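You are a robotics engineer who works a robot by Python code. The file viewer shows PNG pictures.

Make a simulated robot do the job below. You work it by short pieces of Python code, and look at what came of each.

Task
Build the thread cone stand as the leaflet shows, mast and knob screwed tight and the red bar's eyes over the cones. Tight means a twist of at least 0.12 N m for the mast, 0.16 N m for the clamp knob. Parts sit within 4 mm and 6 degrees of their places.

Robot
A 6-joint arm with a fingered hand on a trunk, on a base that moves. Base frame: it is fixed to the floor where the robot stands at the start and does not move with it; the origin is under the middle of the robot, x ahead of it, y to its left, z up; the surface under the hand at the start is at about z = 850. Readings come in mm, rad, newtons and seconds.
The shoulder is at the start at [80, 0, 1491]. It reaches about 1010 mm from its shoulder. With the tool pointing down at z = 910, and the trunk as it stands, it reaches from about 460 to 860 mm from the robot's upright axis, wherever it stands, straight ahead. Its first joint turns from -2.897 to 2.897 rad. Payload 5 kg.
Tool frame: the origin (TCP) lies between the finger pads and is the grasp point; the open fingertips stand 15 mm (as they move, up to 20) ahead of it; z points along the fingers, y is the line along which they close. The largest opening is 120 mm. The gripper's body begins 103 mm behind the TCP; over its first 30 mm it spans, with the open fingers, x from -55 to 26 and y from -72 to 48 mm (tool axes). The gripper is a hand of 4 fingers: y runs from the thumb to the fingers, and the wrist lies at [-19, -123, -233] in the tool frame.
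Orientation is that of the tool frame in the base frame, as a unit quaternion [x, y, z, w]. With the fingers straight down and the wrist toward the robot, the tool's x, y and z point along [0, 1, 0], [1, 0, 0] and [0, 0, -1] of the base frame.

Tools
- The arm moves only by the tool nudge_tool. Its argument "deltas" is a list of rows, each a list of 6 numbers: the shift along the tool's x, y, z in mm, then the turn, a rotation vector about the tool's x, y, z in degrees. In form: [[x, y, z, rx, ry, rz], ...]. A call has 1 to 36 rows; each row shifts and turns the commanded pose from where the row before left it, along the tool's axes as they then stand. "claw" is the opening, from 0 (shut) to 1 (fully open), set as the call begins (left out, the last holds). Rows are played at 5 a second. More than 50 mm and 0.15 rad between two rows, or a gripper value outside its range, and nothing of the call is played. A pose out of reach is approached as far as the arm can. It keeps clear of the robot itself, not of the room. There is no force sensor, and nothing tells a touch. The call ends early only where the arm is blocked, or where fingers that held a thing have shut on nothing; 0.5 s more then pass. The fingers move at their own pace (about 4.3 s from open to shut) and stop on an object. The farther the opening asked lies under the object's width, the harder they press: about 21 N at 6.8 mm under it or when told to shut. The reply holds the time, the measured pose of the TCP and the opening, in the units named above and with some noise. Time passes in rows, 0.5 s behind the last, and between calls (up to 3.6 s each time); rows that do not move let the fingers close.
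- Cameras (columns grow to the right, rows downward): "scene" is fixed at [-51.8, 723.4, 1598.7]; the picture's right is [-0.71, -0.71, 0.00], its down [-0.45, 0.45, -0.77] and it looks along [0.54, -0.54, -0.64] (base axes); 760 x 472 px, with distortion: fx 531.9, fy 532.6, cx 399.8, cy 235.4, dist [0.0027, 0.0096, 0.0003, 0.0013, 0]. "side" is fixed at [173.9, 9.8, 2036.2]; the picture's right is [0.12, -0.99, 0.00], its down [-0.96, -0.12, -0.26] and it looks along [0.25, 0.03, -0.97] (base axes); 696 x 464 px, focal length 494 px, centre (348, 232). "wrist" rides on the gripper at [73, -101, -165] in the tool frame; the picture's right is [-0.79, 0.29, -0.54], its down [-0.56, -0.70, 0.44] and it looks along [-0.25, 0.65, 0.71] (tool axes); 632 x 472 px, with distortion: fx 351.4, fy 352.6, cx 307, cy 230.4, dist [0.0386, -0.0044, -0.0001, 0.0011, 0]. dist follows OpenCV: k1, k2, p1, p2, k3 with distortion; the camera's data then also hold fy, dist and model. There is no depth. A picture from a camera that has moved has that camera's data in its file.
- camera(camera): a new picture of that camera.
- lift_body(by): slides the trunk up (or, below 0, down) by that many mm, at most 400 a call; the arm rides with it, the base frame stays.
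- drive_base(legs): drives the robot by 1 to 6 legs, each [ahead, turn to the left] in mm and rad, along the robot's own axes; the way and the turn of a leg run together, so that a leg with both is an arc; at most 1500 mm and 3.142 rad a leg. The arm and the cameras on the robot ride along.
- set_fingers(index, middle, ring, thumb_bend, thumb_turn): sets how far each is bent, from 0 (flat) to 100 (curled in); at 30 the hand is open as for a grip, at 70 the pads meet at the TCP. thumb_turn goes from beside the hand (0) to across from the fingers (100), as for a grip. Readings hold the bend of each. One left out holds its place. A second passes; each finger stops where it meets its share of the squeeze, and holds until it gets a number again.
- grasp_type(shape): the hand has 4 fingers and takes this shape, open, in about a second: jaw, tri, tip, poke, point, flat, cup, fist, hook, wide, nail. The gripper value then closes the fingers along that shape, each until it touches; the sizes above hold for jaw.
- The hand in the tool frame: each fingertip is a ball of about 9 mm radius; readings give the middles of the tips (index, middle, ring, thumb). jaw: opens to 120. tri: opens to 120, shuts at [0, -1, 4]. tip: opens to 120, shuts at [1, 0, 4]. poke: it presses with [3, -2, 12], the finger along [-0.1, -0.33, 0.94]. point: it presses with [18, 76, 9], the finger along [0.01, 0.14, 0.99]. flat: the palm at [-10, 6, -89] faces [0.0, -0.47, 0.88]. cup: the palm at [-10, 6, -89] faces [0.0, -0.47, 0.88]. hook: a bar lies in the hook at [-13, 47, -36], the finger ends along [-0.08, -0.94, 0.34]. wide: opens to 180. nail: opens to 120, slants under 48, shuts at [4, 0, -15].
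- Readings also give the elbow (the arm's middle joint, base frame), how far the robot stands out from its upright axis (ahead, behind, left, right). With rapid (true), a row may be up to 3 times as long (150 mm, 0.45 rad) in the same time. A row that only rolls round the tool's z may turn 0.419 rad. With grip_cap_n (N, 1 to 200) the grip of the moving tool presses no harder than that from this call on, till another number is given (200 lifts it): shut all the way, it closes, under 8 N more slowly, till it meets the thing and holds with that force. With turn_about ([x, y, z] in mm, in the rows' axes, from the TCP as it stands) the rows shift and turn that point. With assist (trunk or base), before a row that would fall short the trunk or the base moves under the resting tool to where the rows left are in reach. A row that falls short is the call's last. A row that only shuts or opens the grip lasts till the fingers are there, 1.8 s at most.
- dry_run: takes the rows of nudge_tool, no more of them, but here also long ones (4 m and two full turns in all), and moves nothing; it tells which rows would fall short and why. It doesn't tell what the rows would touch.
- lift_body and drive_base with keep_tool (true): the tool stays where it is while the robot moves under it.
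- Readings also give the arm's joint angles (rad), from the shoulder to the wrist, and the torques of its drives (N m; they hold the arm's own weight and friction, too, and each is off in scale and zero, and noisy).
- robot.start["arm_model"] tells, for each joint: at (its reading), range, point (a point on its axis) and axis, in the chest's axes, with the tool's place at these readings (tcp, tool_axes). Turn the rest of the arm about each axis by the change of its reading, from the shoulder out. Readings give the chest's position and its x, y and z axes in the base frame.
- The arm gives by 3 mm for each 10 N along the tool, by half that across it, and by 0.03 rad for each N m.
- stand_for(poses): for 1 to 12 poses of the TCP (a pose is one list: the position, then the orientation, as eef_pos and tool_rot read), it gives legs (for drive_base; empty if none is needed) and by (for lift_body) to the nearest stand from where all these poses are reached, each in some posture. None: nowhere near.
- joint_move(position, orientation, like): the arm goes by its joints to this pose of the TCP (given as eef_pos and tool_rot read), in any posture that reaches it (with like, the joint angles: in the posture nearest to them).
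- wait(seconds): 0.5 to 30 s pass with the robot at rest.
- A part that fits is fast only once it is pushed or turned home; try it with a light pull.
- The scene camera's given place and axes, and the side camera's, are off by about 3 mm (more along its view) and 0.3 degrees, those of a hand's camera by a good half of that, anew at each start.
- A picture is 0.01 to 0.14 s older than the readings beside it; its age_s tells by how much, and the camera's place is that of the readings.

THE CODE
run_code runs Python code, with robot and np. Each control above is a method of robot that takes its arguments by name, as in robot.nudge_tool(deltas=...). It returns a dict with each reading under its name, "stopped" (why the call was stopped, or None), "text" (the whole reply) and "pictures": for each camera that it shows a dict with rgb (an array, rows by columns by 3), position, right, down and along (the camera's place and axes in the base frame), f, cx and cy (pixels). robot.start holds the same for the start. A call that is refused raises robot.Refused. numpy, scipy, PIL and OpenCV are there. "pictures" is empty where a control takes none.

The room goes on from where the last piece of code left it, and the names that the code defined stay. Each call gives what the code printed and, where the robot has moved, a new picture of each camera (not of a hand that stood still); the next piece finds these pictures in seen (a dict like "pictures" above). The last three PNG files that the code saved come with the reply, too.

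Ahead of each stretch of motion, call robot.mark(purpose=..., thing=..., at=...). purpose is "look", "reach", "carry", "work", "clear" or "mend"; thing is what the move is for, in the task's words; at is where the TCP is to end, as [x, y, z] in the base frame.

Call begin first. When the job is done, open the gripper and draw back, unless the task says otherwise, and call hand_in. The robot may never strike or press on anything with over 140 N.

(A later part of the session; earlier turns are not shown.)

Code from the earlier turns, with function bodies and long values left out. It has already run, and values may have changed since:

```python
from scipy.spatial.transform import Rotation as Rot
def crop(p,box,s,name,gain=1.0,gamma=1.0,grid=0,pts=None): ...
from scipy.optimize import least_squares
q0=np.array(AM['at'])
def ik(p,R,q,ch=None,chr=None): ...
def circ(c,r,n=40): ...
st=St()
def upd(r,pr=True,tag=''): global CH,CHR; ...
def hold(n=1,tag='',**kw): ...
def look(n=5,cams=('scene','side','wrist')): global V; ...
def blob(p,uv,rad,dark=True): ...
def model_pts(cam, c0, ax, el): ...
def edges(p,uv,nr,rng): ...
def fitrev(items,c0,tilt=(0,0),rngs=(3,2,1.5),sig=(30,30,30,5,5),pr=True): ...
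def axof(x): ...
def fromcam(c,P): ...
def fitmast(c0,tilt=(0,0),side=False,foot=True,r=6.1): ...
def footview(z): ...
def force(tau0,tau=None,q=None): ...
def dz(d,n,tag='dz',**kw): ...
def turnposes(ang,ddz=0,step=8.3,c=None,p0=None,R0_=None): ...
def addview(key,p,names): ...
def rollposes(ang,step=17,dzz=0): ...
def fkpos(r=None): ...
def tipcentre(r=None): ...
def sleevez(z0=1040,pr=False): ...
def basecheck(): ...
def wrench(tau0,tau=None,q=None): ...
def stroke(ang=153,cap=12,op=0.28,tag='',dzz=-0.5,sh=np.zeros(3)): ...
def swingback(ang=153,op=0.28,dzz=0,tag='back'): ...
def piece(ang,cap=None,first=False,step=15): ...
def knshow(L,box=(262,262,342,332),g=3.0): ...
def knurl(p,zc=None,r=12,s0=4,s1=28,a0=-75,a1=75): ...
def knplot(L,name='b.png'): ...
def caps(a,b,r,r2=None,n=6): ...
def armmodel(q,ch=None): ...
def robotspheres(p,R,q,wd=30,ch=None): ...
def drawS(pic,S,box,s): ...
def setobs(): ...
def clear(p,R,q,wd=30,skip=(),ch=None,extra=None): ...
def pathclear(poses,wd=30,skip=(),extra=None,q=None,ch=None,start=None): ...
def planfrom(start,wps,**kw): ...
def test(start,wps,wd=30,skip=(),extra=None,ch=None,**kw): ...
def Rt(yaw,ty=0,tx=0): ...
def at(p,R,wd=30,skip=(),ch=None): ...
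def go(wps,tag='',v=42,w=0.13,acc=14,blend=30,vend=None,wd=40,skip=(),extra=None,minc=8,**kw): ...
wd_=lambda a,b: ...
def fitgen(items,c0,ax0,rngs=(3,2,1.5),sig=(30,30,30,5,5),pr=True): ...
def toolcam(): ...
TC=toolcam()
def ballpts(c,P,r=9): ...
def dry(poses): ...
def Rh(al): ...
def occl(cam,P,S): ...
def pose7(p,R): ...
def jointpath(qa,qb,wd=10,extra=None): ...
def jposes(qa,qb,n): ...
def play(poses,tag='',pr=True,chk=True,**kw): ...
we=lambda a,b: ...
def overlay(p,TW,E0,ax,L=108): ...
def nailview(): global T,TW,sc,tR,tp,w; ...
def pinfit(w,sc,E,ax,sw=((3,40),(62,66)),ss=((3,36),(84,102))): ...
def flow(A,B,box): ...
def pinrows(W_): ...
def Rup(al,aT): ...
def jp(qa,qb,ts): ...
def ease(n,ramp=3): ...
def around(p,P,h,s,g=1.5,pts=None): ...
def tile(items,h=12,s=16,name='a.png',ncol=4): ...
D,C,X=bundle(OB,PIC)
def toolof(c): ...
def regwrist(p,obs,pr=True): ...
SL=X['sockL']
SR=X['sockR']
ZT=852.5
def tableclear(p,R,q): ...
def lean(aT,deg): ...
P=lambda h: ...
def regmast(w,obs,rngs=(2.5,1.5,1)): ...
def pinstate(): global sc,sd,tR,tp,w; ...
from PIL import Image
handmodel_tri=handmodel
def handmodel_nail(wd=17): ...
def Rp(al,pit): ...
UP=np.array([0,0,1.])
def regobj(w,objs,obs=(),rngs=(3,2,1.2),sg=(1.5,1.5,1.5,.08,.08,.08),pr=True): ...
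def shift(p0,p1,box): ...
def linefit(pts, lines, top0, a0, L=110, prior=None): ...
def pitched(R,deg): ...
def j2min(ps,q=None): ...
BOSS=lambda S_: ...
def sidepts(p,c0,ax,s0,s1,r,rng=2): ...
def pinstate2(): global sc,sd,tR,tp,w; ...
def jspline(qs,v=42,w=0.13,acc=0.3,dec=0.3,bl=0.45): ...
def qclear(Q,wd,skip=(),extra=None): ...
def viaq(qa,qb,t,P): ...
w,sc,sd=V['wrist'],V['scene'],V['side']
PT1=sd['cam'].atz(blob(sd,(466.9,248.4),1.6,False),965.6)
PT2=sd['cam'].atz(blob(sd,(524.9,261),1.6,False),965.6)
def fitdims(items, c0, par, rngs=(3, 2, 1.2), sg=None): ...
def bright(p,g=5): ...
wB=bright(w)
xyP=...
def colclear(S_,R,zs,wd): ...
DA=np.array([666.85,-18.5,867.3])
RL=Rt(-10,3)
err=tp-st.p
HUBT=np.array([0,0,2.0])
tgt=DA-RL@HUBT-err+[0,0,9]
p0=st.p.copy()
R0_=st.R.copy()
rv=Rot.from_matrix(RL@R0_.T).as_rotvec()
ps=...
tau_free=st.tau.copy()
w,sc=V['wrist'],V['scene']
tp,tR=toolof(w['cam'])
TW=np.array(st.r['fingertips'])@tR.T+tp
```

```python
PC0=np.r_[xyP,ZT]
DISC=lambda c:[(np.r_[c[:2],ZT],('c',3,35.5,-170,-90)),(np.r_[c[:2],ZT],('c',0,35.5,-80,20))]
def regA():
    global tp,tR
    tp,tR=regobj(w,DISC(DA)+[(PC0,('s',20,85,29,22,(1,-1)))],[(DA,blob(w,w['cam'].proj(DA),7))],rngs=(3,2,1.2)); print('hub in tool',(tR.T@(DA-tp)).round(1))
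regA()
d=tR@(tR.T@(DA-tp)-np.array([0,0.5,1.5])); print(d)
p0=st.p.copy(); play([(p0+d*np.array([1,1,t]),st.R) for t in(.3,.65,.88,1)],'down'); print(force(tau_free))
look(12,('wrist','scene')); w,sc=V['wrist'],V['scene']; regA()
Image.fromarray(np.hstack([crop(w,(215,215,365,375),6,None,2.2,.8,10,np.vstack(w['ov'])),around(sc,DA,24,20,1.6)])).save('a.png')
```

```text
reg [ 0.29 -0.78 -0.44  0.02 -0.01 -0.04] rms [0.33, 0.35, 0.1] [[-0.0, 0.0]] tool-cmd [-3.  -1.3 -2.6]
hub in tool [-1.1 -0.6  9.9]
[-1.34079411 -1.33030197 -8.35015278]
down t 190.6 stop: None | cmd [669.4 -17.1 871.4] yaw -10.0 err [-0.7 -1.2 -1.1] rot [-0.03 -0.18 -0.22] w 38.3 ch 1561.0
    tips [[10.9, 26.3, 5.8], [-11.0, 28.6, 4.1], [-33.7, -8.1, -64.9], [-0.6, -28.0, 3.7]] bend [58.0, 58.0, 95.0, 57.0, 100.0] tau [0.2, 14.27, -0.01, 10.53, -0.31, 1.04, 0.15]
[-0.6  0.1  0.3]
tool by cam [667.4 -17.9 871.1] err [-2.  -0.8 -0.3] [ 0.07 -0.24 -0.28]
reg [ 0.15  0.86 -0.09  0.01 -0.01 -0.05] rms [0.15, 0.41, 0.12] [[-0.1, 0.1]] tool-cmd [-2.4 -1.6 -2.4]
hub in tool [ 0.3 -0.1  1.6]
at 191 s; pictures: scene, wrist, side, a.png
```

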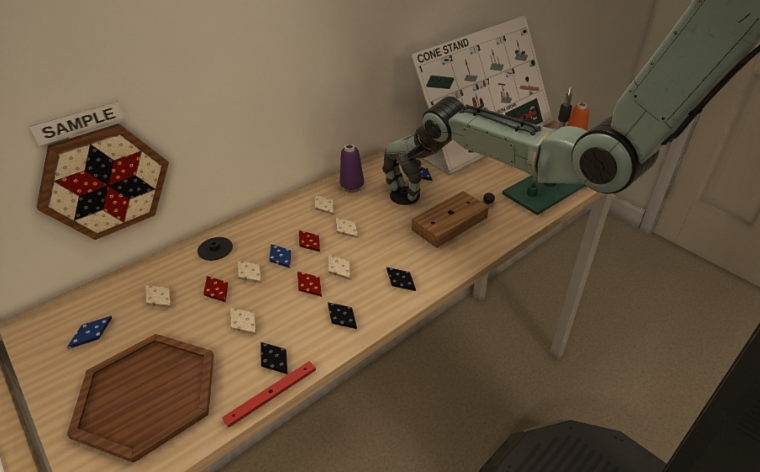

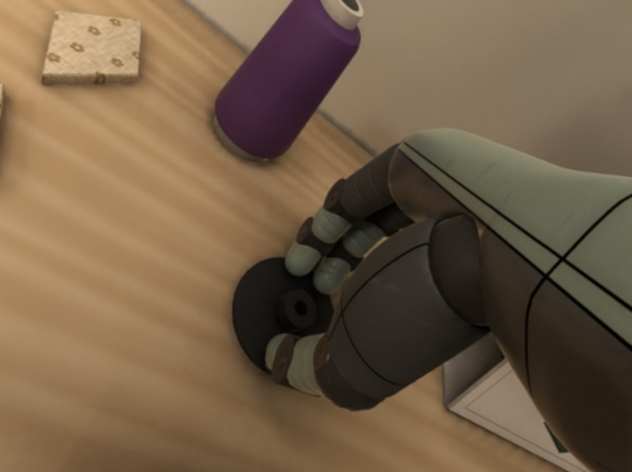

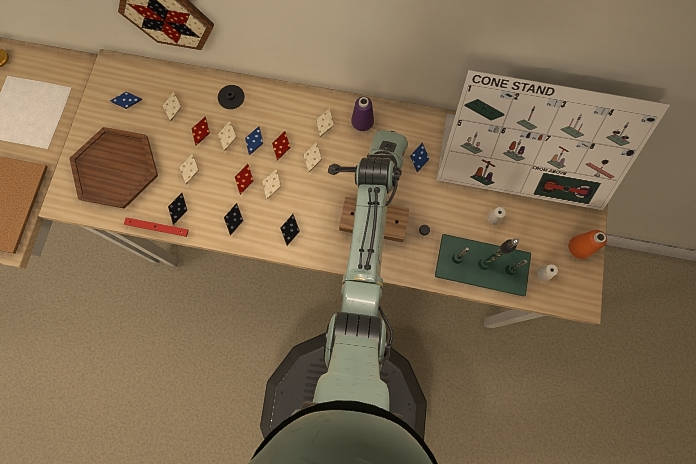

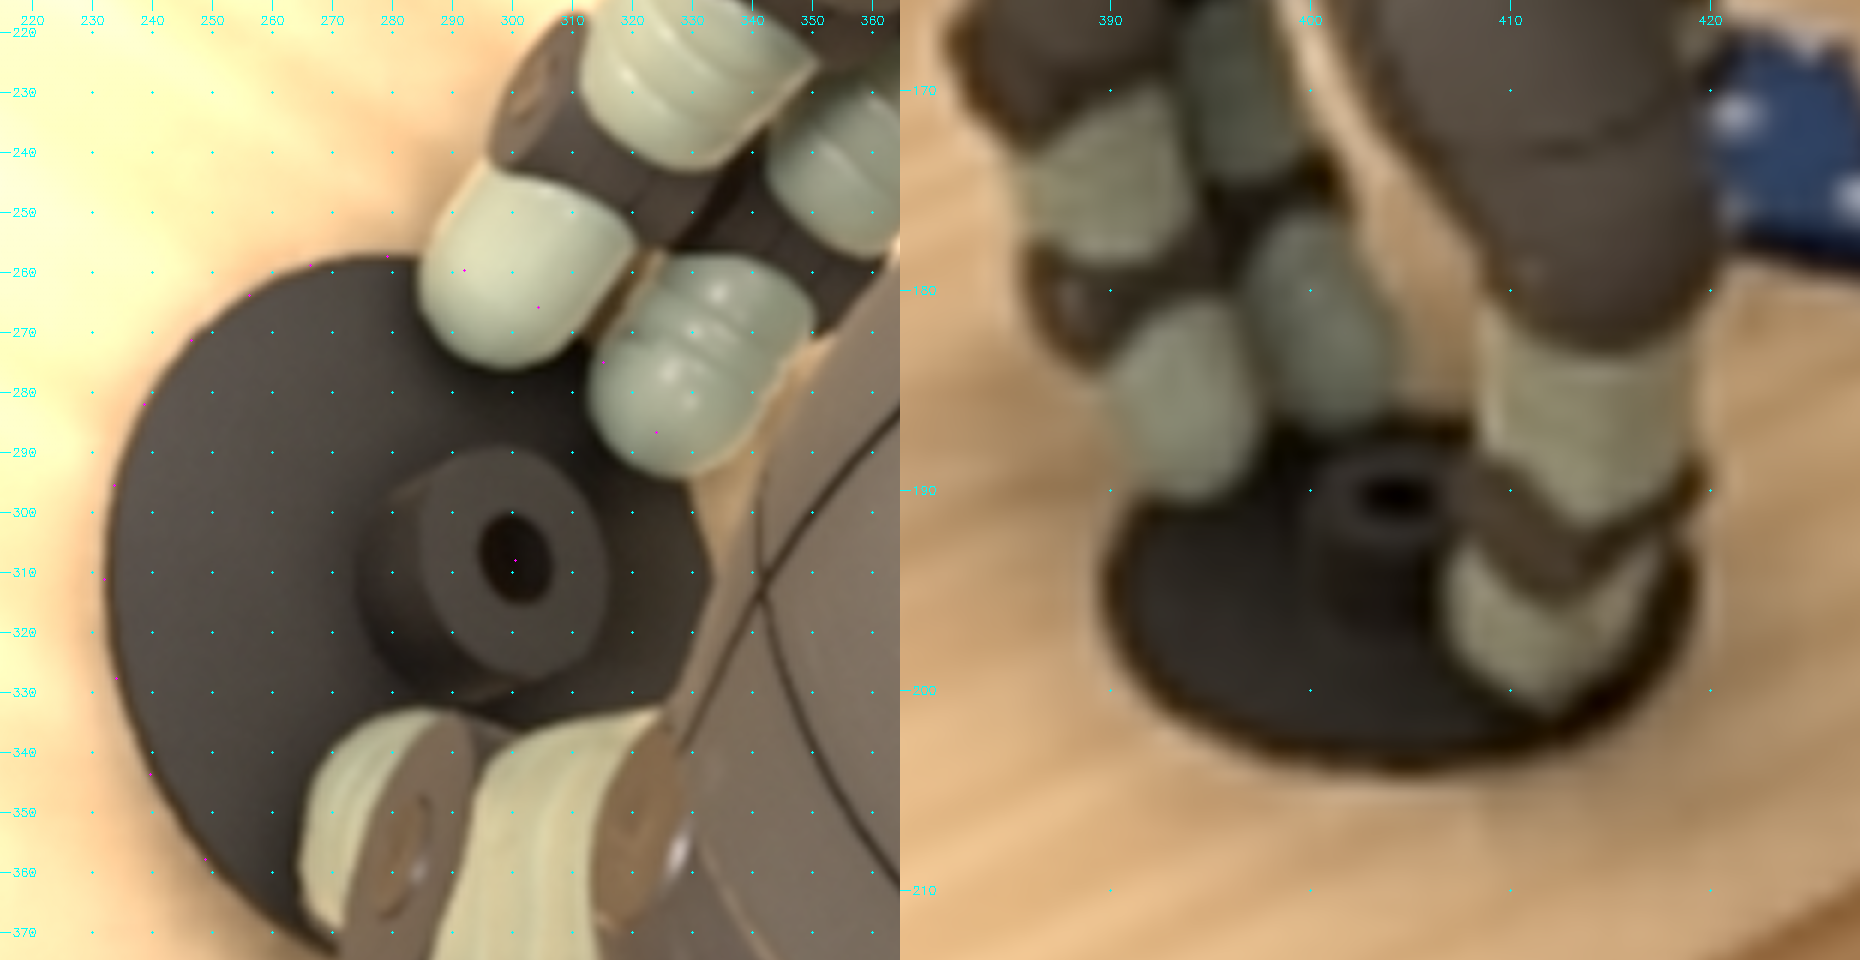

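```python
Wd2=w; tau_free=st.tau.copy()
dz(-1.8,1); print(force(tau_free))
look(12,('wrist','scene')); w,sc=V['wrist'],V['scene']; regA()
print([shift(Wd2,w,b) for b in((283,250,312,279),(311,268,335,297),(262,330,292,360))])
```

```text
dz t 191.1 stop: None | cmd [669.4 -17.1 869.6] yaw -10.0 err [-0.1 -1.5 -0.5] rot [ 0.12 -0.36 -0.13] w 38.4 ch 1561.1
    tips [[10.9, 26.3, 5.8], [-11.0, 28.6, 4.1], [-33.7, -8.1, -64.9], [-0.6, -28.0, 3.7]] bend [58.0, 58.0, 95.0, 57.0, 100.0] tau [0.69, 12.94, -0.25, 10.14, -0.26, 0.69, 0.02]
[1.6 0.5 0.1]
tool by cam [666.6 -19.2 868.8] err [-2.8 -2.2 -0.8] [ 0.18 -0.31 -0.33]
reg [ 0.21 -0.75 -0.85  0.02 -0.01 -0.06] rms [0.19, 0.34, 0.09] [[-0.0, 0.0]] tool-cmd [-2.3 -2.  -1.7]
hub in tool [ 0.6 -0.3  0.6]
[array([ 0.1, -0.1]), array([ 0.13, -0.05]), array([-0.11, -0.1 ])]
at 191 s; pictures: scene, wrist, side
```

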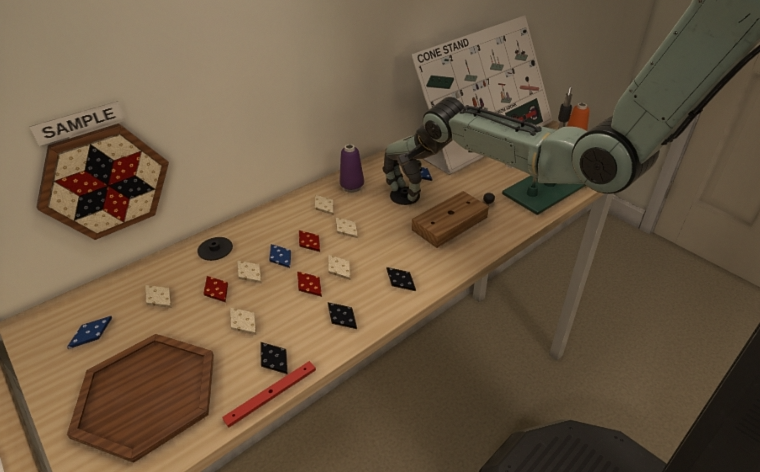

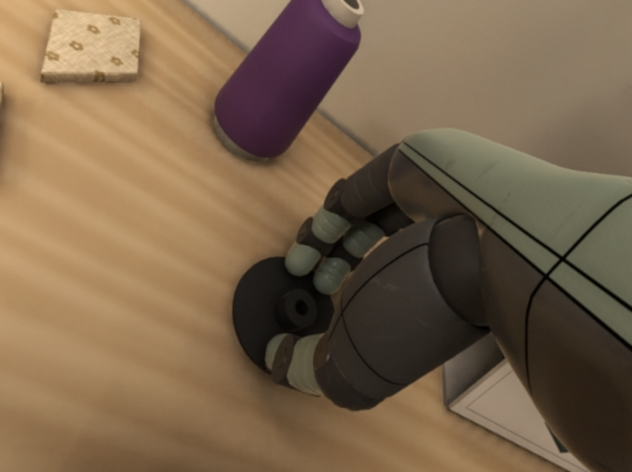

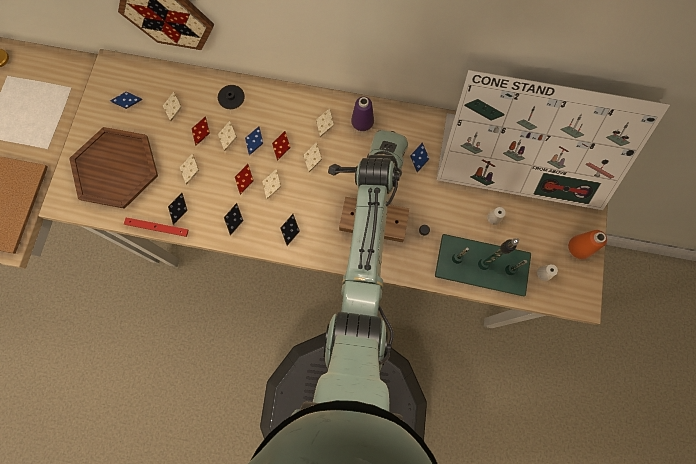

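```python
Wd3=w
hold(4,'shut',claw=0,grip_cap_n=7); print(force(tau_free))
look(12,('wrist','scene')); w,sc=V['wrist'],V['scene']; Wd4=w; regA()
Image.fromarray(np.hstack([crop(w,(215,215,365,375),6,None,2.2,.8,10,np.vstack(w['ov'])),around(sc,DA,24,20,1.6)])).save('a.png')
```

```text
shut t 193.8 stop: None | cmd [669.4 -17.1 869.6] yaw -10.0 err [-0.6 -1.6 -0.5] rot [ 0.12 -0.36 -0.13] w 13.7 ch 1561.1
    tips [[11.3, 14.0, 4.9], [-11.1, 14.8, 4.4], [-32.3, -7.0, -75.6], [-0.1, -17.7, 3.3]] bend [67.0, 66.0, 100.0, 65.0, 100.0] tau [0.28, 12.7, 0.0, 9.68, -0.35, 0.68, 0.0]
[1.  0.2 1.3]
tool by cam [665.8 -18.7 869.3] err [-3.6 -1.7 -0.3] [ 0.32 -0.32 -0.32]
reg [ 0.36 -0.53 -0.06  0.02  0.   -0.05] rms [0.55, 0.47, 0.09] [[-0.4, 0.3]] tool-cmd [-2.9 -2.1 -1.7]
hub in tool [0.7 0.2 0.5]
at 194 s; pictures: scene, wrist, side, a.png
```

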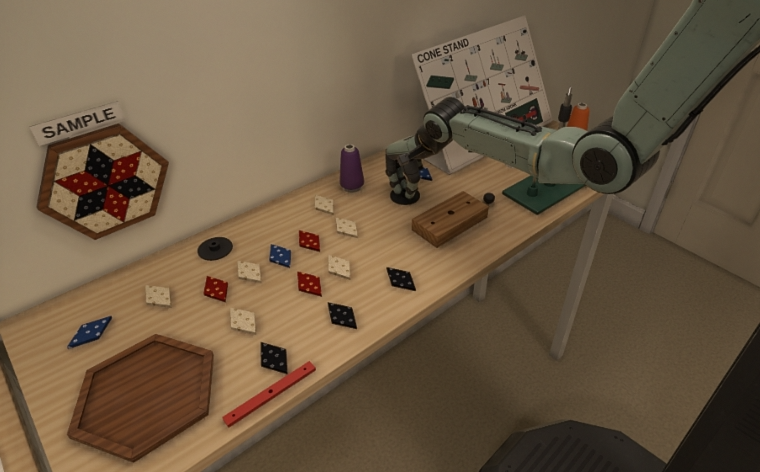

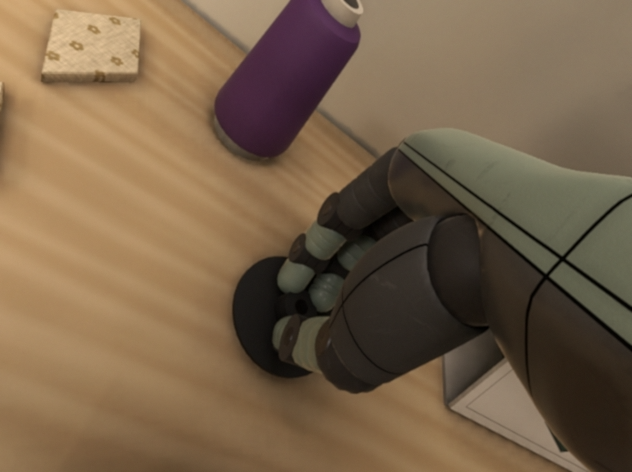

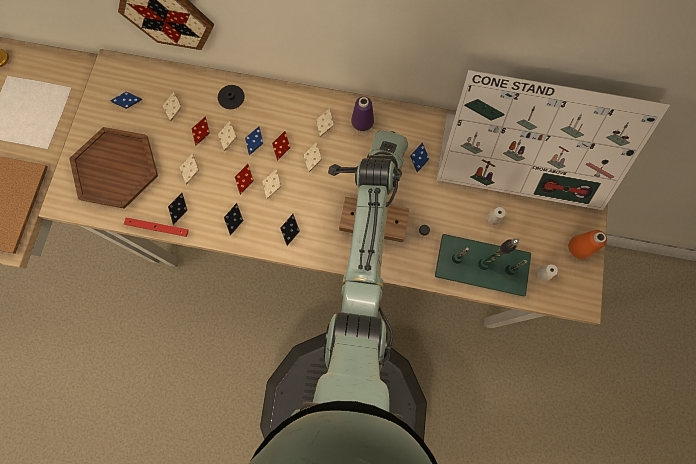

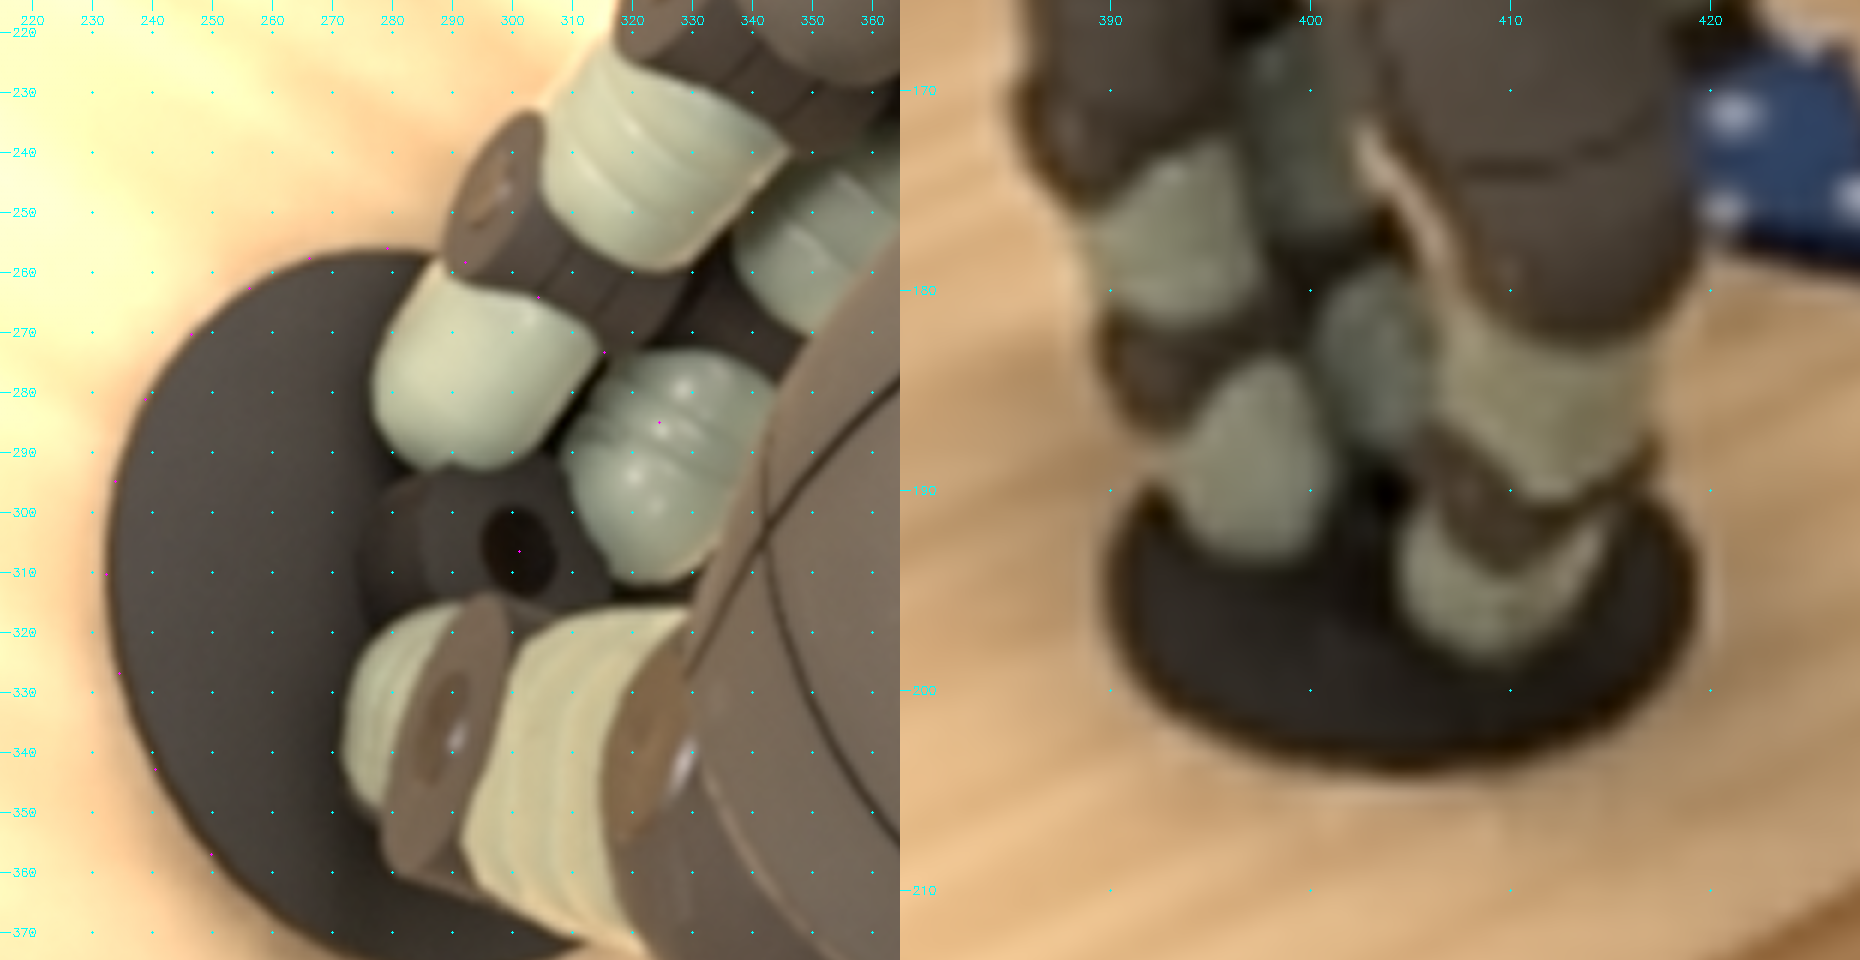

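```python
hubT=tR.T@(DA-tp); axT=tR.T@UP
robot.mark(purpose='carry',thing='first disc onto the left pin',at=[451,-225,900])
p0=st.p.copy(); play([(p0+[0,0,z],st.R) for z in(3,9,16,20)],'lift')
look(12,('wrist','scene')); w,sc=V['wrist'],V['scene']; Wd5=w
def heldfit(w,els,c0,a0,sig=(1,1,1,3,3),pr=True):
    # fit a held part of revolution in the tool frame (flipped so that z is up)
    F=np.diag([1,-1,-1.]); import copy; c=copy.copy(TC); c.t=F@TC.t; c.R=F@TC.R
    pics={}; items=[]
    for g,el in els:
        if g not in pics: pics[g]=bright(w,g); pics[g]['cam']=c
        items.append((pics[g],el))
    a=F@a0; x=fitrev(items,F@c0,np.degrees(np.arctan(a[:2]/a[2])),sig=sig,pr=pr)
    w['hv']=np.vstack([np.vstack(p['ov']) for p in pics.values()])
    a=np.array([np.tan(np.radians(x[3])),np.tan(np.radians(x[4])),1]); return F@x[:3],F@a/np.linalg.norm(a)
DEL=[(5,('c',0,4.25,-180,170)),(1,('c',-12,35.5,-130,-90)),(1,('c',-15,35.5,-80,35)),(5,('c',0,11,-40,15))]
for p_ in(Wd4,w):
    c_,a_=heldfit(p_,DEL,hubT,axT); print(c_.round(2),a_.round(3),hubT.round(2),axT.round(3))
Image.fromarray(np.hstack([crop(w,(215,225,365,385),6,None,2.2,.8,10,w['hv']),around(sc,DA+[0,0,15],24,20,1.6)])).save('a.png')
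```

```text
lift t 195.1 stop: None | cmd [669.4 -17.1 889.6] yaw -10.0 err [-0.8  0.3 -0.1] rot [ 0.06 -0.11 -0.22] w 13.6 ch 1561.0
    tips [[11.3, 14.0, 4.9], [-11.1, 14.8, 4.4], [-33.4, -4.6, -77.9], [0.5, -16.7, 2.8]] bend [66.0, 66.0, 100.0, 65.0, 100.0] tau [0.55, 13.7, 0.01, 11.09, -0.18, 0.9, 0.05]
tool by cam [667.3 -18.9 888.2] err [-2.1 -1.8 -1.4] [ 0.23 -0.25 -0.26]
fit [ 0.98  0.29  0.09 -2.29  0.14] sd [0.17 0.23 0.41 0.67 0.74] rms px [0.36, 0.85, 0.17, 0.32]
[ 0.98 -0.29 -0.09] [-0.04  -0.002 -0.999] [0.7  0.21 0.54] [-0.046  0.004 -0.999]
fit [ 0.95 -0.13 -0.26 -0.24  0.54] sd [0.16 0.23 0.4  0.7  0.62] rms px [0.27, 0.15, 0.21, 0.23]
[0.95 0.13 0.26] [-0.004 -0.009 -1.   ] [0.7  0.21 0.54] [-0.046  0.004 -0.999]
at 195 s; pictures: scene, wrist, side, a.png
```

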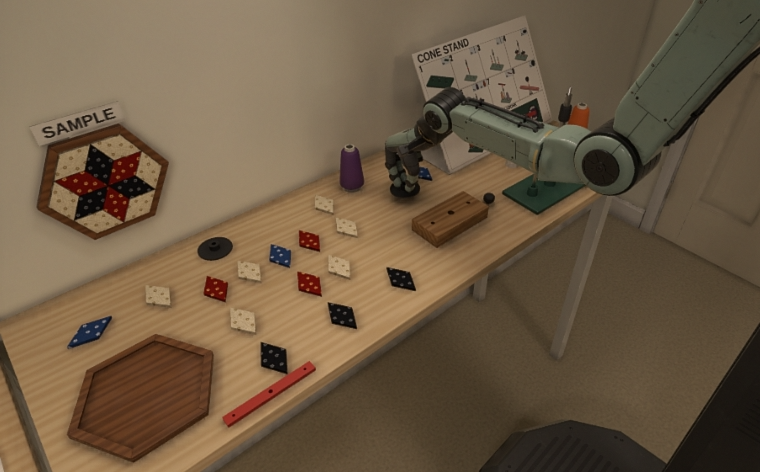

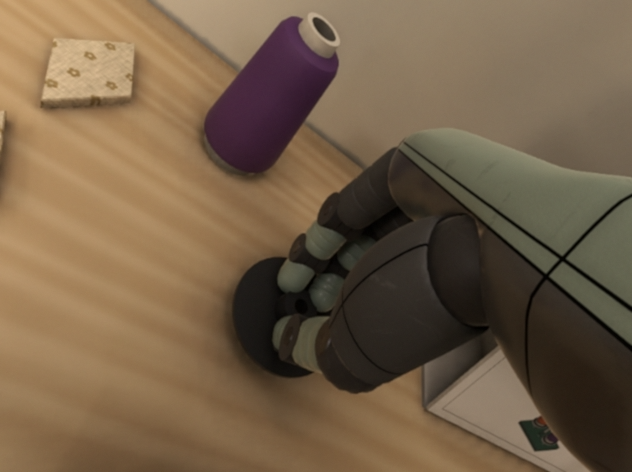

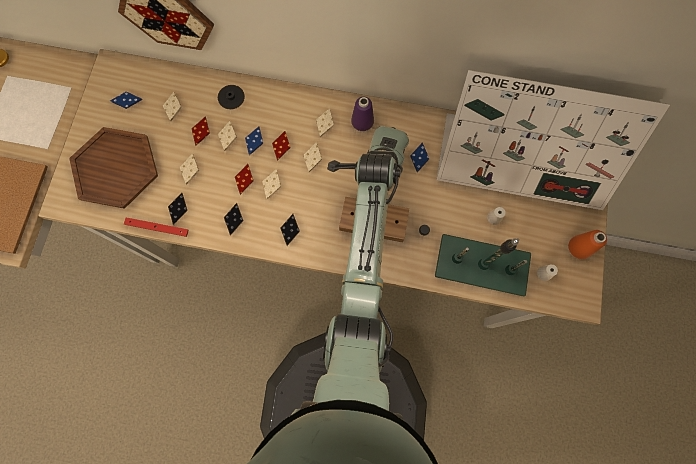

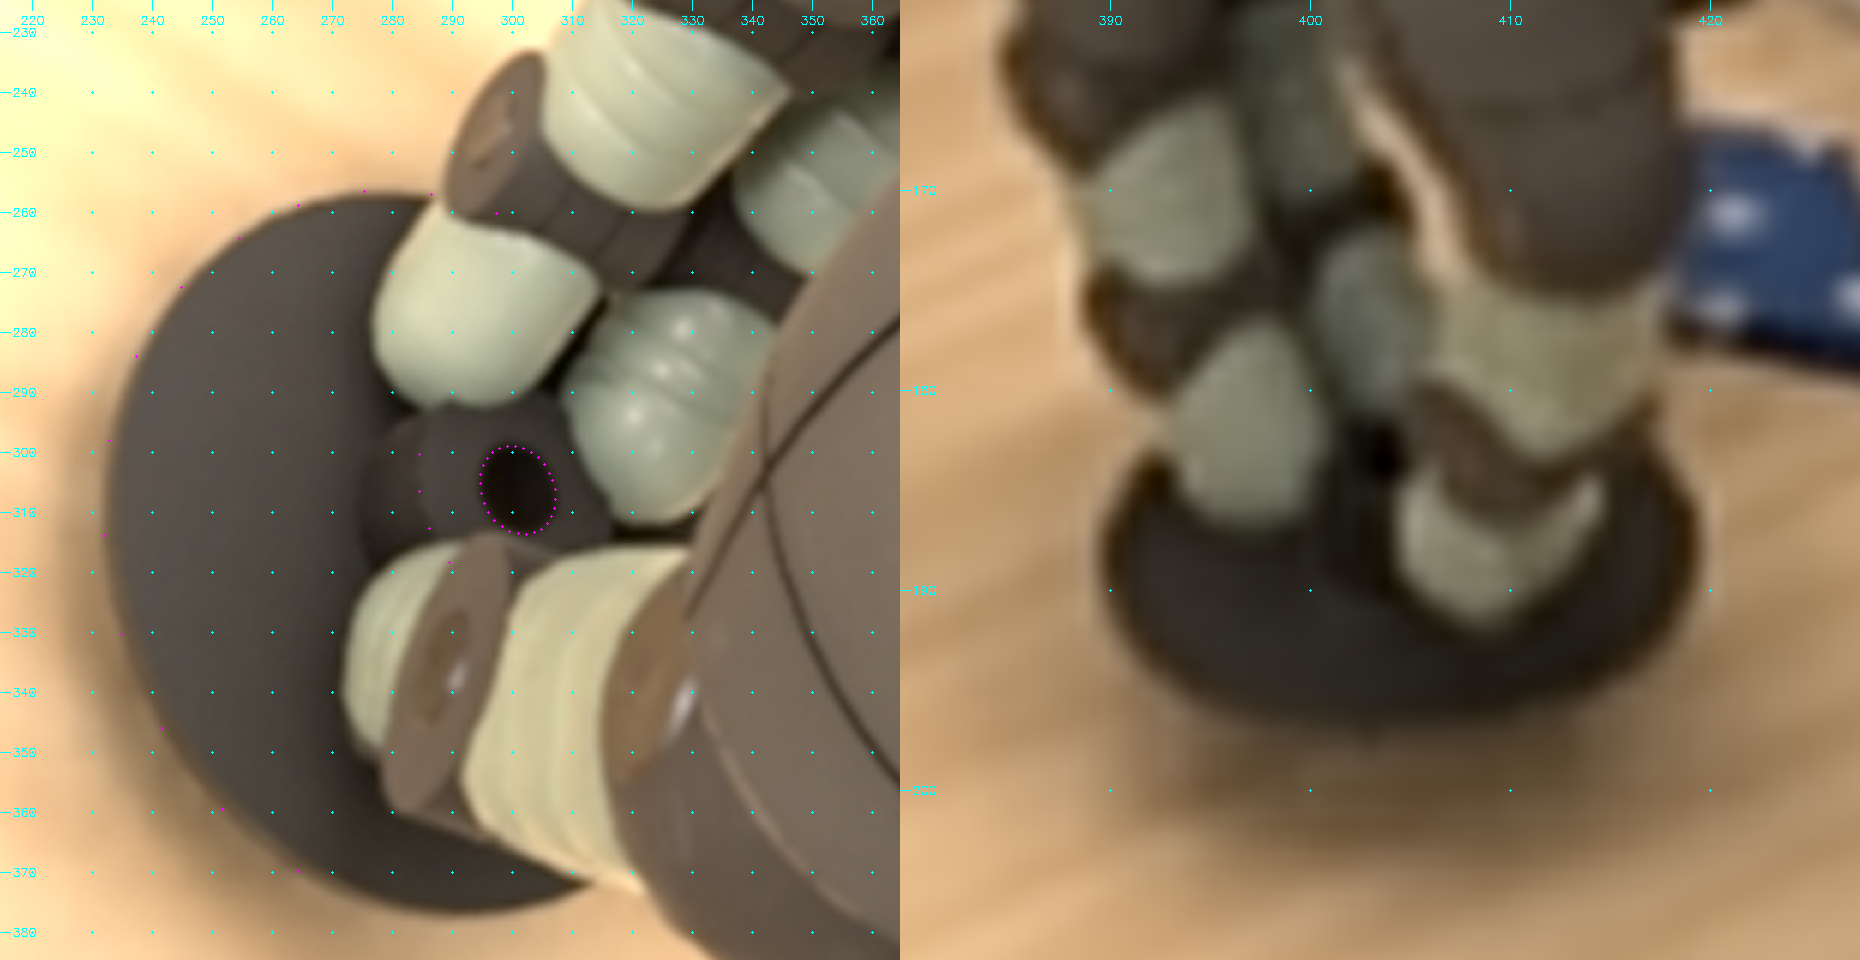

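```python
def discspheres(zb=14): 
    a=np.linspace(0,2*np.pi,24,endpoint=False); return np.vstack([np.c_[r*np.cos(a),r*np.sin(a),zb+0*a,1.5+0*a] for r in(34,24,14,6)])
exD=discspheres()
PT1=np.r_[SL[:2]+[0,-0.3],965.6]; PT2=np.r_[SR[:2]+[0.2,0],965.6]
tgt=PT1+[0,3,15+11]-RL@hubT+[2,1,1]
go([(st.p+[-20,-15,55],None,40),((490,-170,998),None,40),(tgt,RL)],'disc to pin',wd=22,extra=exD,vend=8,minc=7); tau_free=st.tau.copy()
look(12); w,sc,sd=V['wrist'],V['scene'],V['side']
tp,tR=toolof(w['cam'])
pp=np.vstack([circ(tp+tR@hubT-[0,0,15],35.5),circ(PT1,4),circ(SL,11),circ(SR,11)])
Image.fromarray(np.hstack([crop(w,(100,150,450,472),3,None,1.8,.8,20,w['cam'].proj(pp)),around(sc,PT1,23,21,1.6,sc['cam'].proj(pp))])).save('a.png')
```

```text
clearance {'ikerr': 0.0, 'mast': 14.3, 'purple': 51.1, 'block': 58.1, 'pin1': 11.8, 'jm': 0.54} 12 rows
disc to pin t 198.0 stop: None | cmd [ 452.4 -222.4  993.2] yaw -10.0 err [-1.  -1.2  0.8] rot [ 0.06 -0.11 -0.22] w 13.6 ch 1561.0
    tips [[11.3, 14.0, 4.9], [-11.1, 14.8, 4.4], [-33.4, -4.6, -77.9], [0.5, -16.7, 2.8]] bend [66.0, 66.0, 100.0, 65.0, 100.0] tau [-0.09, 7.69, 0.02, 10.94, 0.8, 0.84, 0.16]
tool by cam [ 450.1 -223.9  991.9] err [-2.3 -1.6 -1.3] [ 0.01 -0.05 -0.13]
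at 198 s; pictures: scene, wrist, side
```

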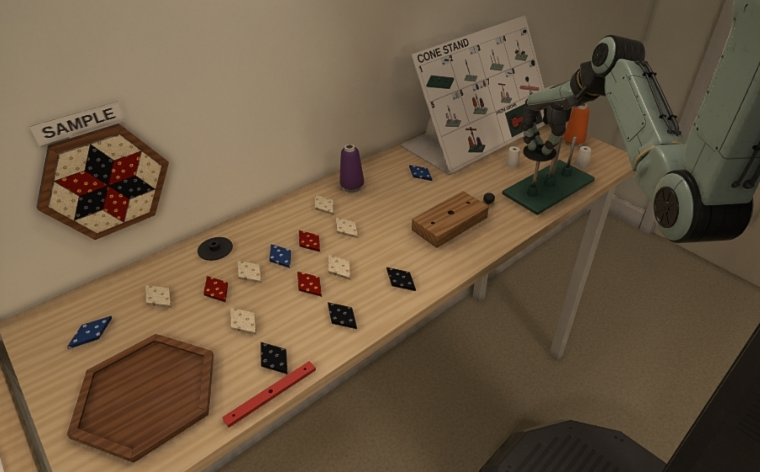

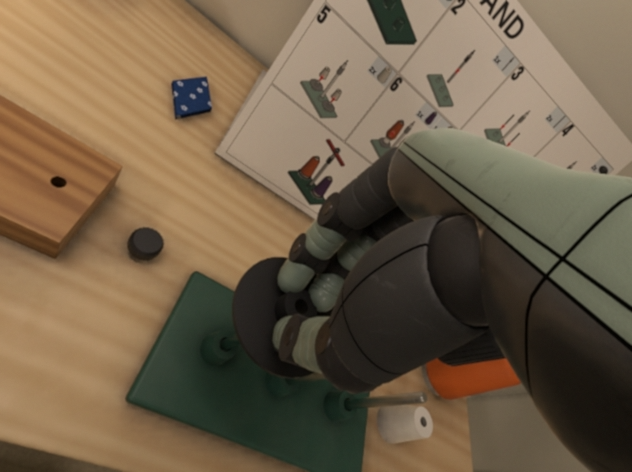

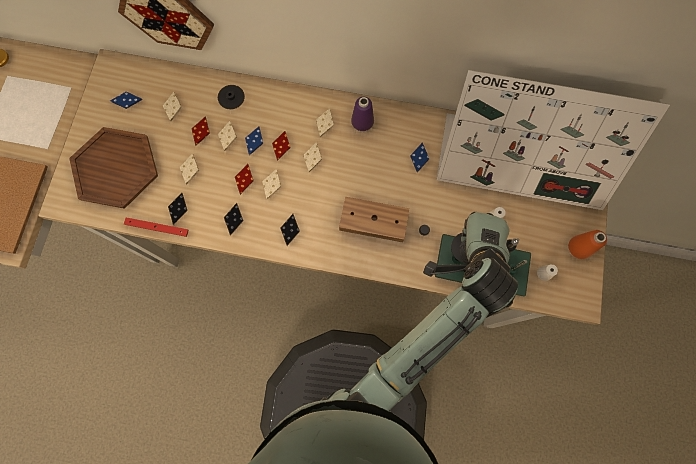

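```python
BOSS=lambda S_:[(S_,('s',-19,-2,11,11,(1,-1))),(S_,('c',0,11,-70,70)),(S_,('c',-22.4,11,-70,70))]
def pblob(w,P,r,dark=True):
    c=w['cam']; return (P,blob(w,c.proj(P),r*w['f']/((P-c.t)@c.R[:,2]),dark))
def regL(extra=(),names=('holeR','holdB'),bosses=(SL,SR)):
    global tp,tR
    wb=bright(w,2.0)
    objs=sum([BOSS(b) for b in bosses],[])+list(extra)
    tp,tR=regobj(wb,objs,[pblob(w,X[n],4.7) for n in names],rngs=(2,1.2,1)); w['cam']=wb['cam']; w['tool']=wb['tool']; w['ov']=wb['ov']
regL([(SR,('s',25,78,3.9,3.9,(1,-1)))])
c_,a_=heldfit(w,DEL,hubT,axT); print(c_,a_)
print('hub top - pin',(tp+tR@c_-PT1).round(1),'hole bottom - pin',(tp+tR@(c_-15*a_)-PT1).round(1), 'old',(tp+tR@(hubT-15*axT)-PT1).round(1))
x=fitrev([(sc,('c',-15,35.3,-85,85))],tp+tR@c_,sig=(5,5,.3,1,1)); print('scene',x[:3]-PT1)
Wk2=w
a=crop(w,(30,150,450,472),3,None,1.8,.8,20,np.vstack(w['ov']+[w['hv']])); b=around(sc,PT1,23,21,1.6,np.vstack(sc['ov']+[sc['cam'].proj(circ(PT1,4))]))
Image.fromarray(np.hstack([a,b[:a.shape[0],150:-150]])).save('b.png')
```

```text
reg [ 0.29 -1.09 -1.85  0.01  0.01 -0.02] rms [0.36, 0.33, 0.76, 0.29, 0.2, 0.48, 0.47] [[-0.8, 0.1], [-0.1, 0.4]] tool-cmd [-2.2 -1.  -1.3]
fit [ 1.11  0.1   0.1  -0.36 -0.5 ] sd [0.24 0.35 0.59 0.69 0.61] rms px [0.25, 0.99, 0.14, 0.68]
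[ 1.10595138 -0.10086163 -0.1040789 ] [-0.00627519  0.00866482 -0.99994277]
hub top - pin [-0.4  3.5 26.4] hole bottom - pin [-0.7  2.9 11.4] old [-0.3  3.  10.7]
fit [ 449.57 -220.35  991.95    0.35    1.  ] sd [0.65 0.95 0.3  0.95 1.41] rms px [0.19]
scene [-1.14327239  5.3747807  26.34777883]
at 198 s; pictures: b.png
```

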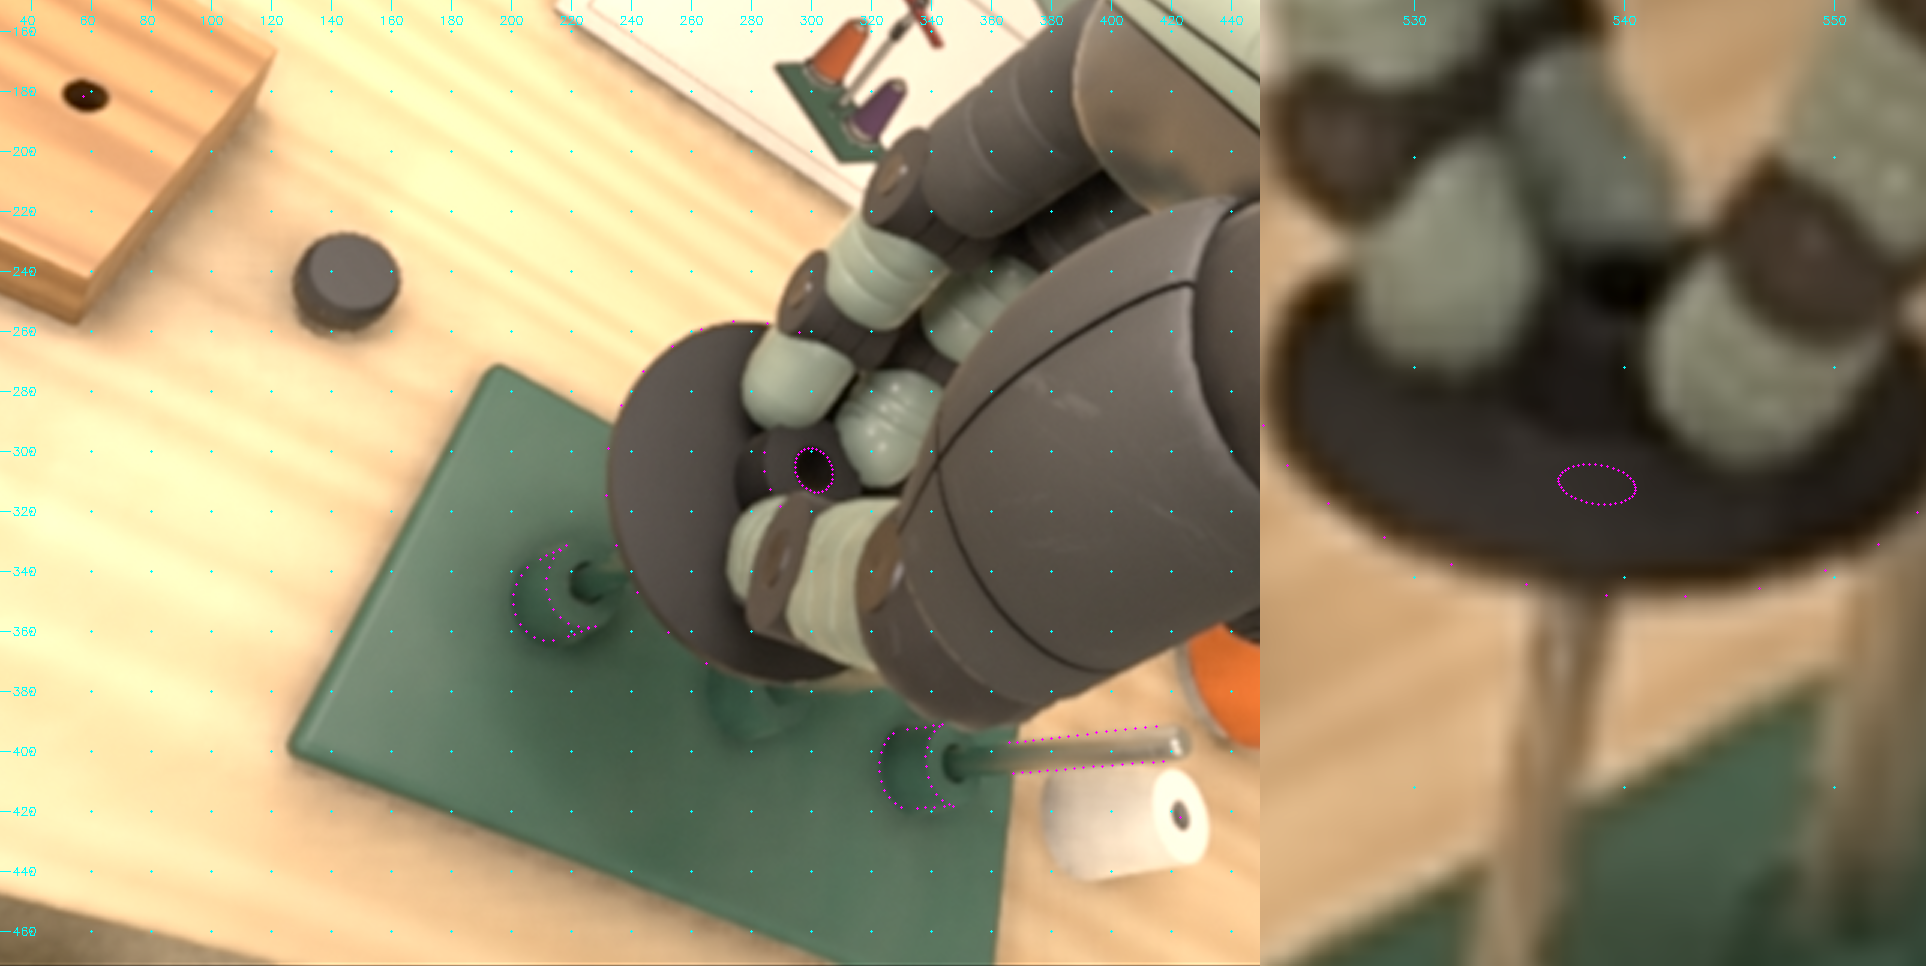

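```python
hubT=(hubT+c_)/2; axT=(axT+a_)/2; axT/=np.linalg.norm(axT); botT=hubT-15*axT
d=PT1+[0,0,2]-(tp+tR@botT); p0=st.p.copy(); print(d)
play([(p0+d*[.7,.7,.35],st.R),(p0+d*[1,1,.75],st.R),(p0+d,st.R)],'lower',pr=False); print(force(tau_free))
def dstate(PT,reg):
    global w,sc,c_,a_
    look(12,('wrist','scene')); w,sc=V['wrist'],V['scene']; reg()
    c_,a_=heldfit(w,DEL,hubT,axT,pr=False); print('held',c_.round(1),a_.round(3),'hole bottom - pin',(tp+tR@botT-PT).round(1))
    a=crop(w,(180,230,450,472),3.5,None,2.2,.8,20,np.vstack(w['ov']+[w['hv']])); b=around(sc,tp+tR@botT,22,20,1.6,sc['cam'].proj(circ(PT,4)))
    Image.fromarray(np.hstack([a,b[:a.shape[0]]])).save('b.png')
regl=lambda:regL([(SR,('s',25,78,3.9,3.9,(1,-1)))])
dstate(PT1,regl)
```

```text
[ 0.47456479 -2.91539269 -9.05985327]
[ 0.2 -0.  -0.2]
tool by cam [ 448.3 -226.8  981.8] err [-4.5 -1.6 -2.3] [ 0.01  0.01 -0.14]
reg [ 1.31 -1.46 -1.64  0.05  0.   -0.04] rms [0.42, 0.22, 0.79, 0.36, 0.19, 0.48, 0.39] [[-1.2, 0.1], [-0.1, 0.3]] tool-cmd [-3.8 -1.6 -1.7]
held [ 1.  -0.4 -0.4] [-0.021 -0.015 -1.   ] hole bottom - pin [-1.6 -0.7  1.6]
at 199 s; pictures: scene, wrist, side, b.png
```

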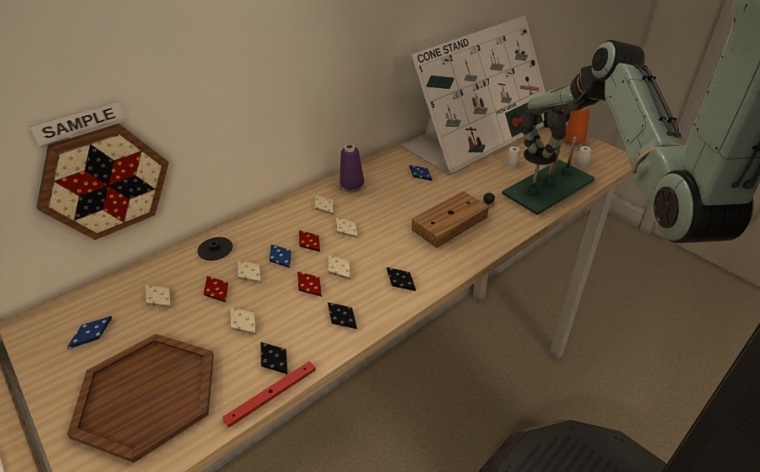

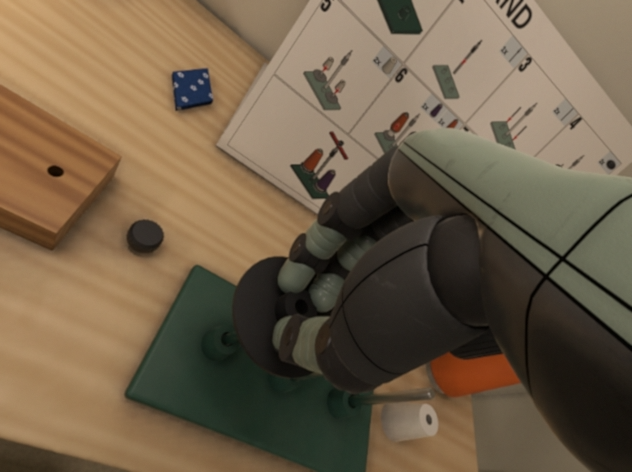

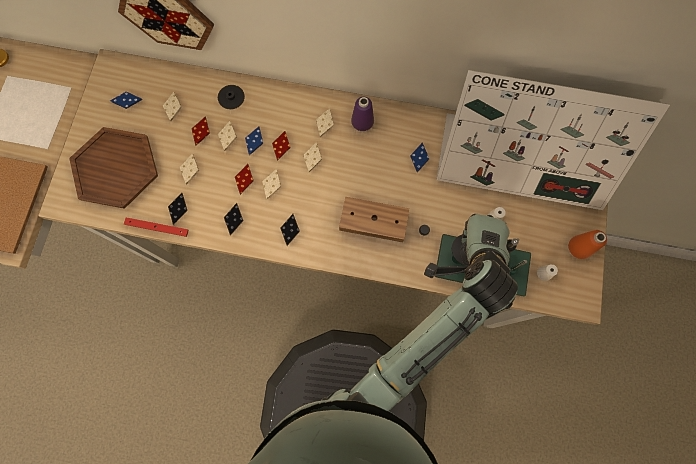

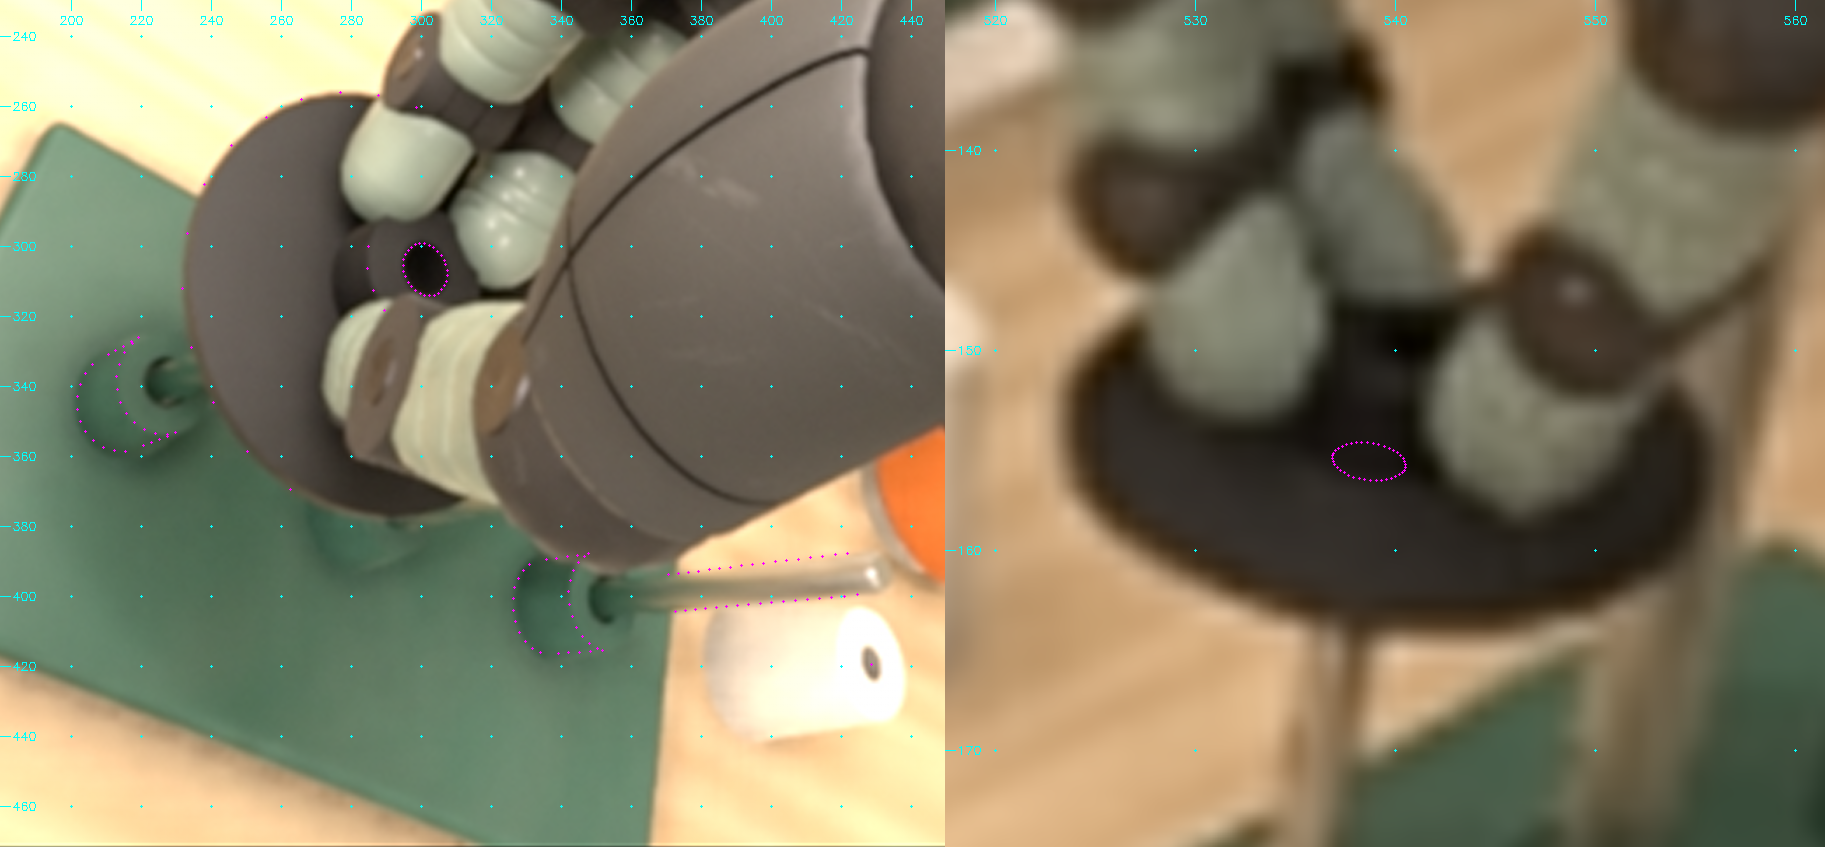

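```python
tau_free=st.tau.copy(); p0=st.p.copy()
play([(p0+[1.5,.7,z],st.R) for z in(0,-1,-3,-5)],'on',pr=False); print(force(tau_free),st.tau-tau_free)
dstate(PT1,regl)
```

```text
[ 0.  -0.1  0.1] [-0.17 -0.14 -0.18  0.03 -0.06 -0.02 -0.01]
tool by cam [ 449.5 -225.9  976.7] err [-4.9 -1.3 -2.4] [-0.06  0.09 -0.17]
reg [ 1.19 -1.82 -0.15  0.03 -0.   -0.04] rms [0.23, 0.29, 0.74, 0.37, 0.15, 0.51, 0.4] [[-0.5, 0.1], [-0.2, 0.3]] tool-cmd [-3.  -1.7 -2.7]
held [ 1.  -0.3 -0.4] [-0.031  0.002 -1.   ] hole bottom - pin [ 0.6 -0.1 -4.5]
at 200 s; pictures: scene, wrist, side, b.png
```

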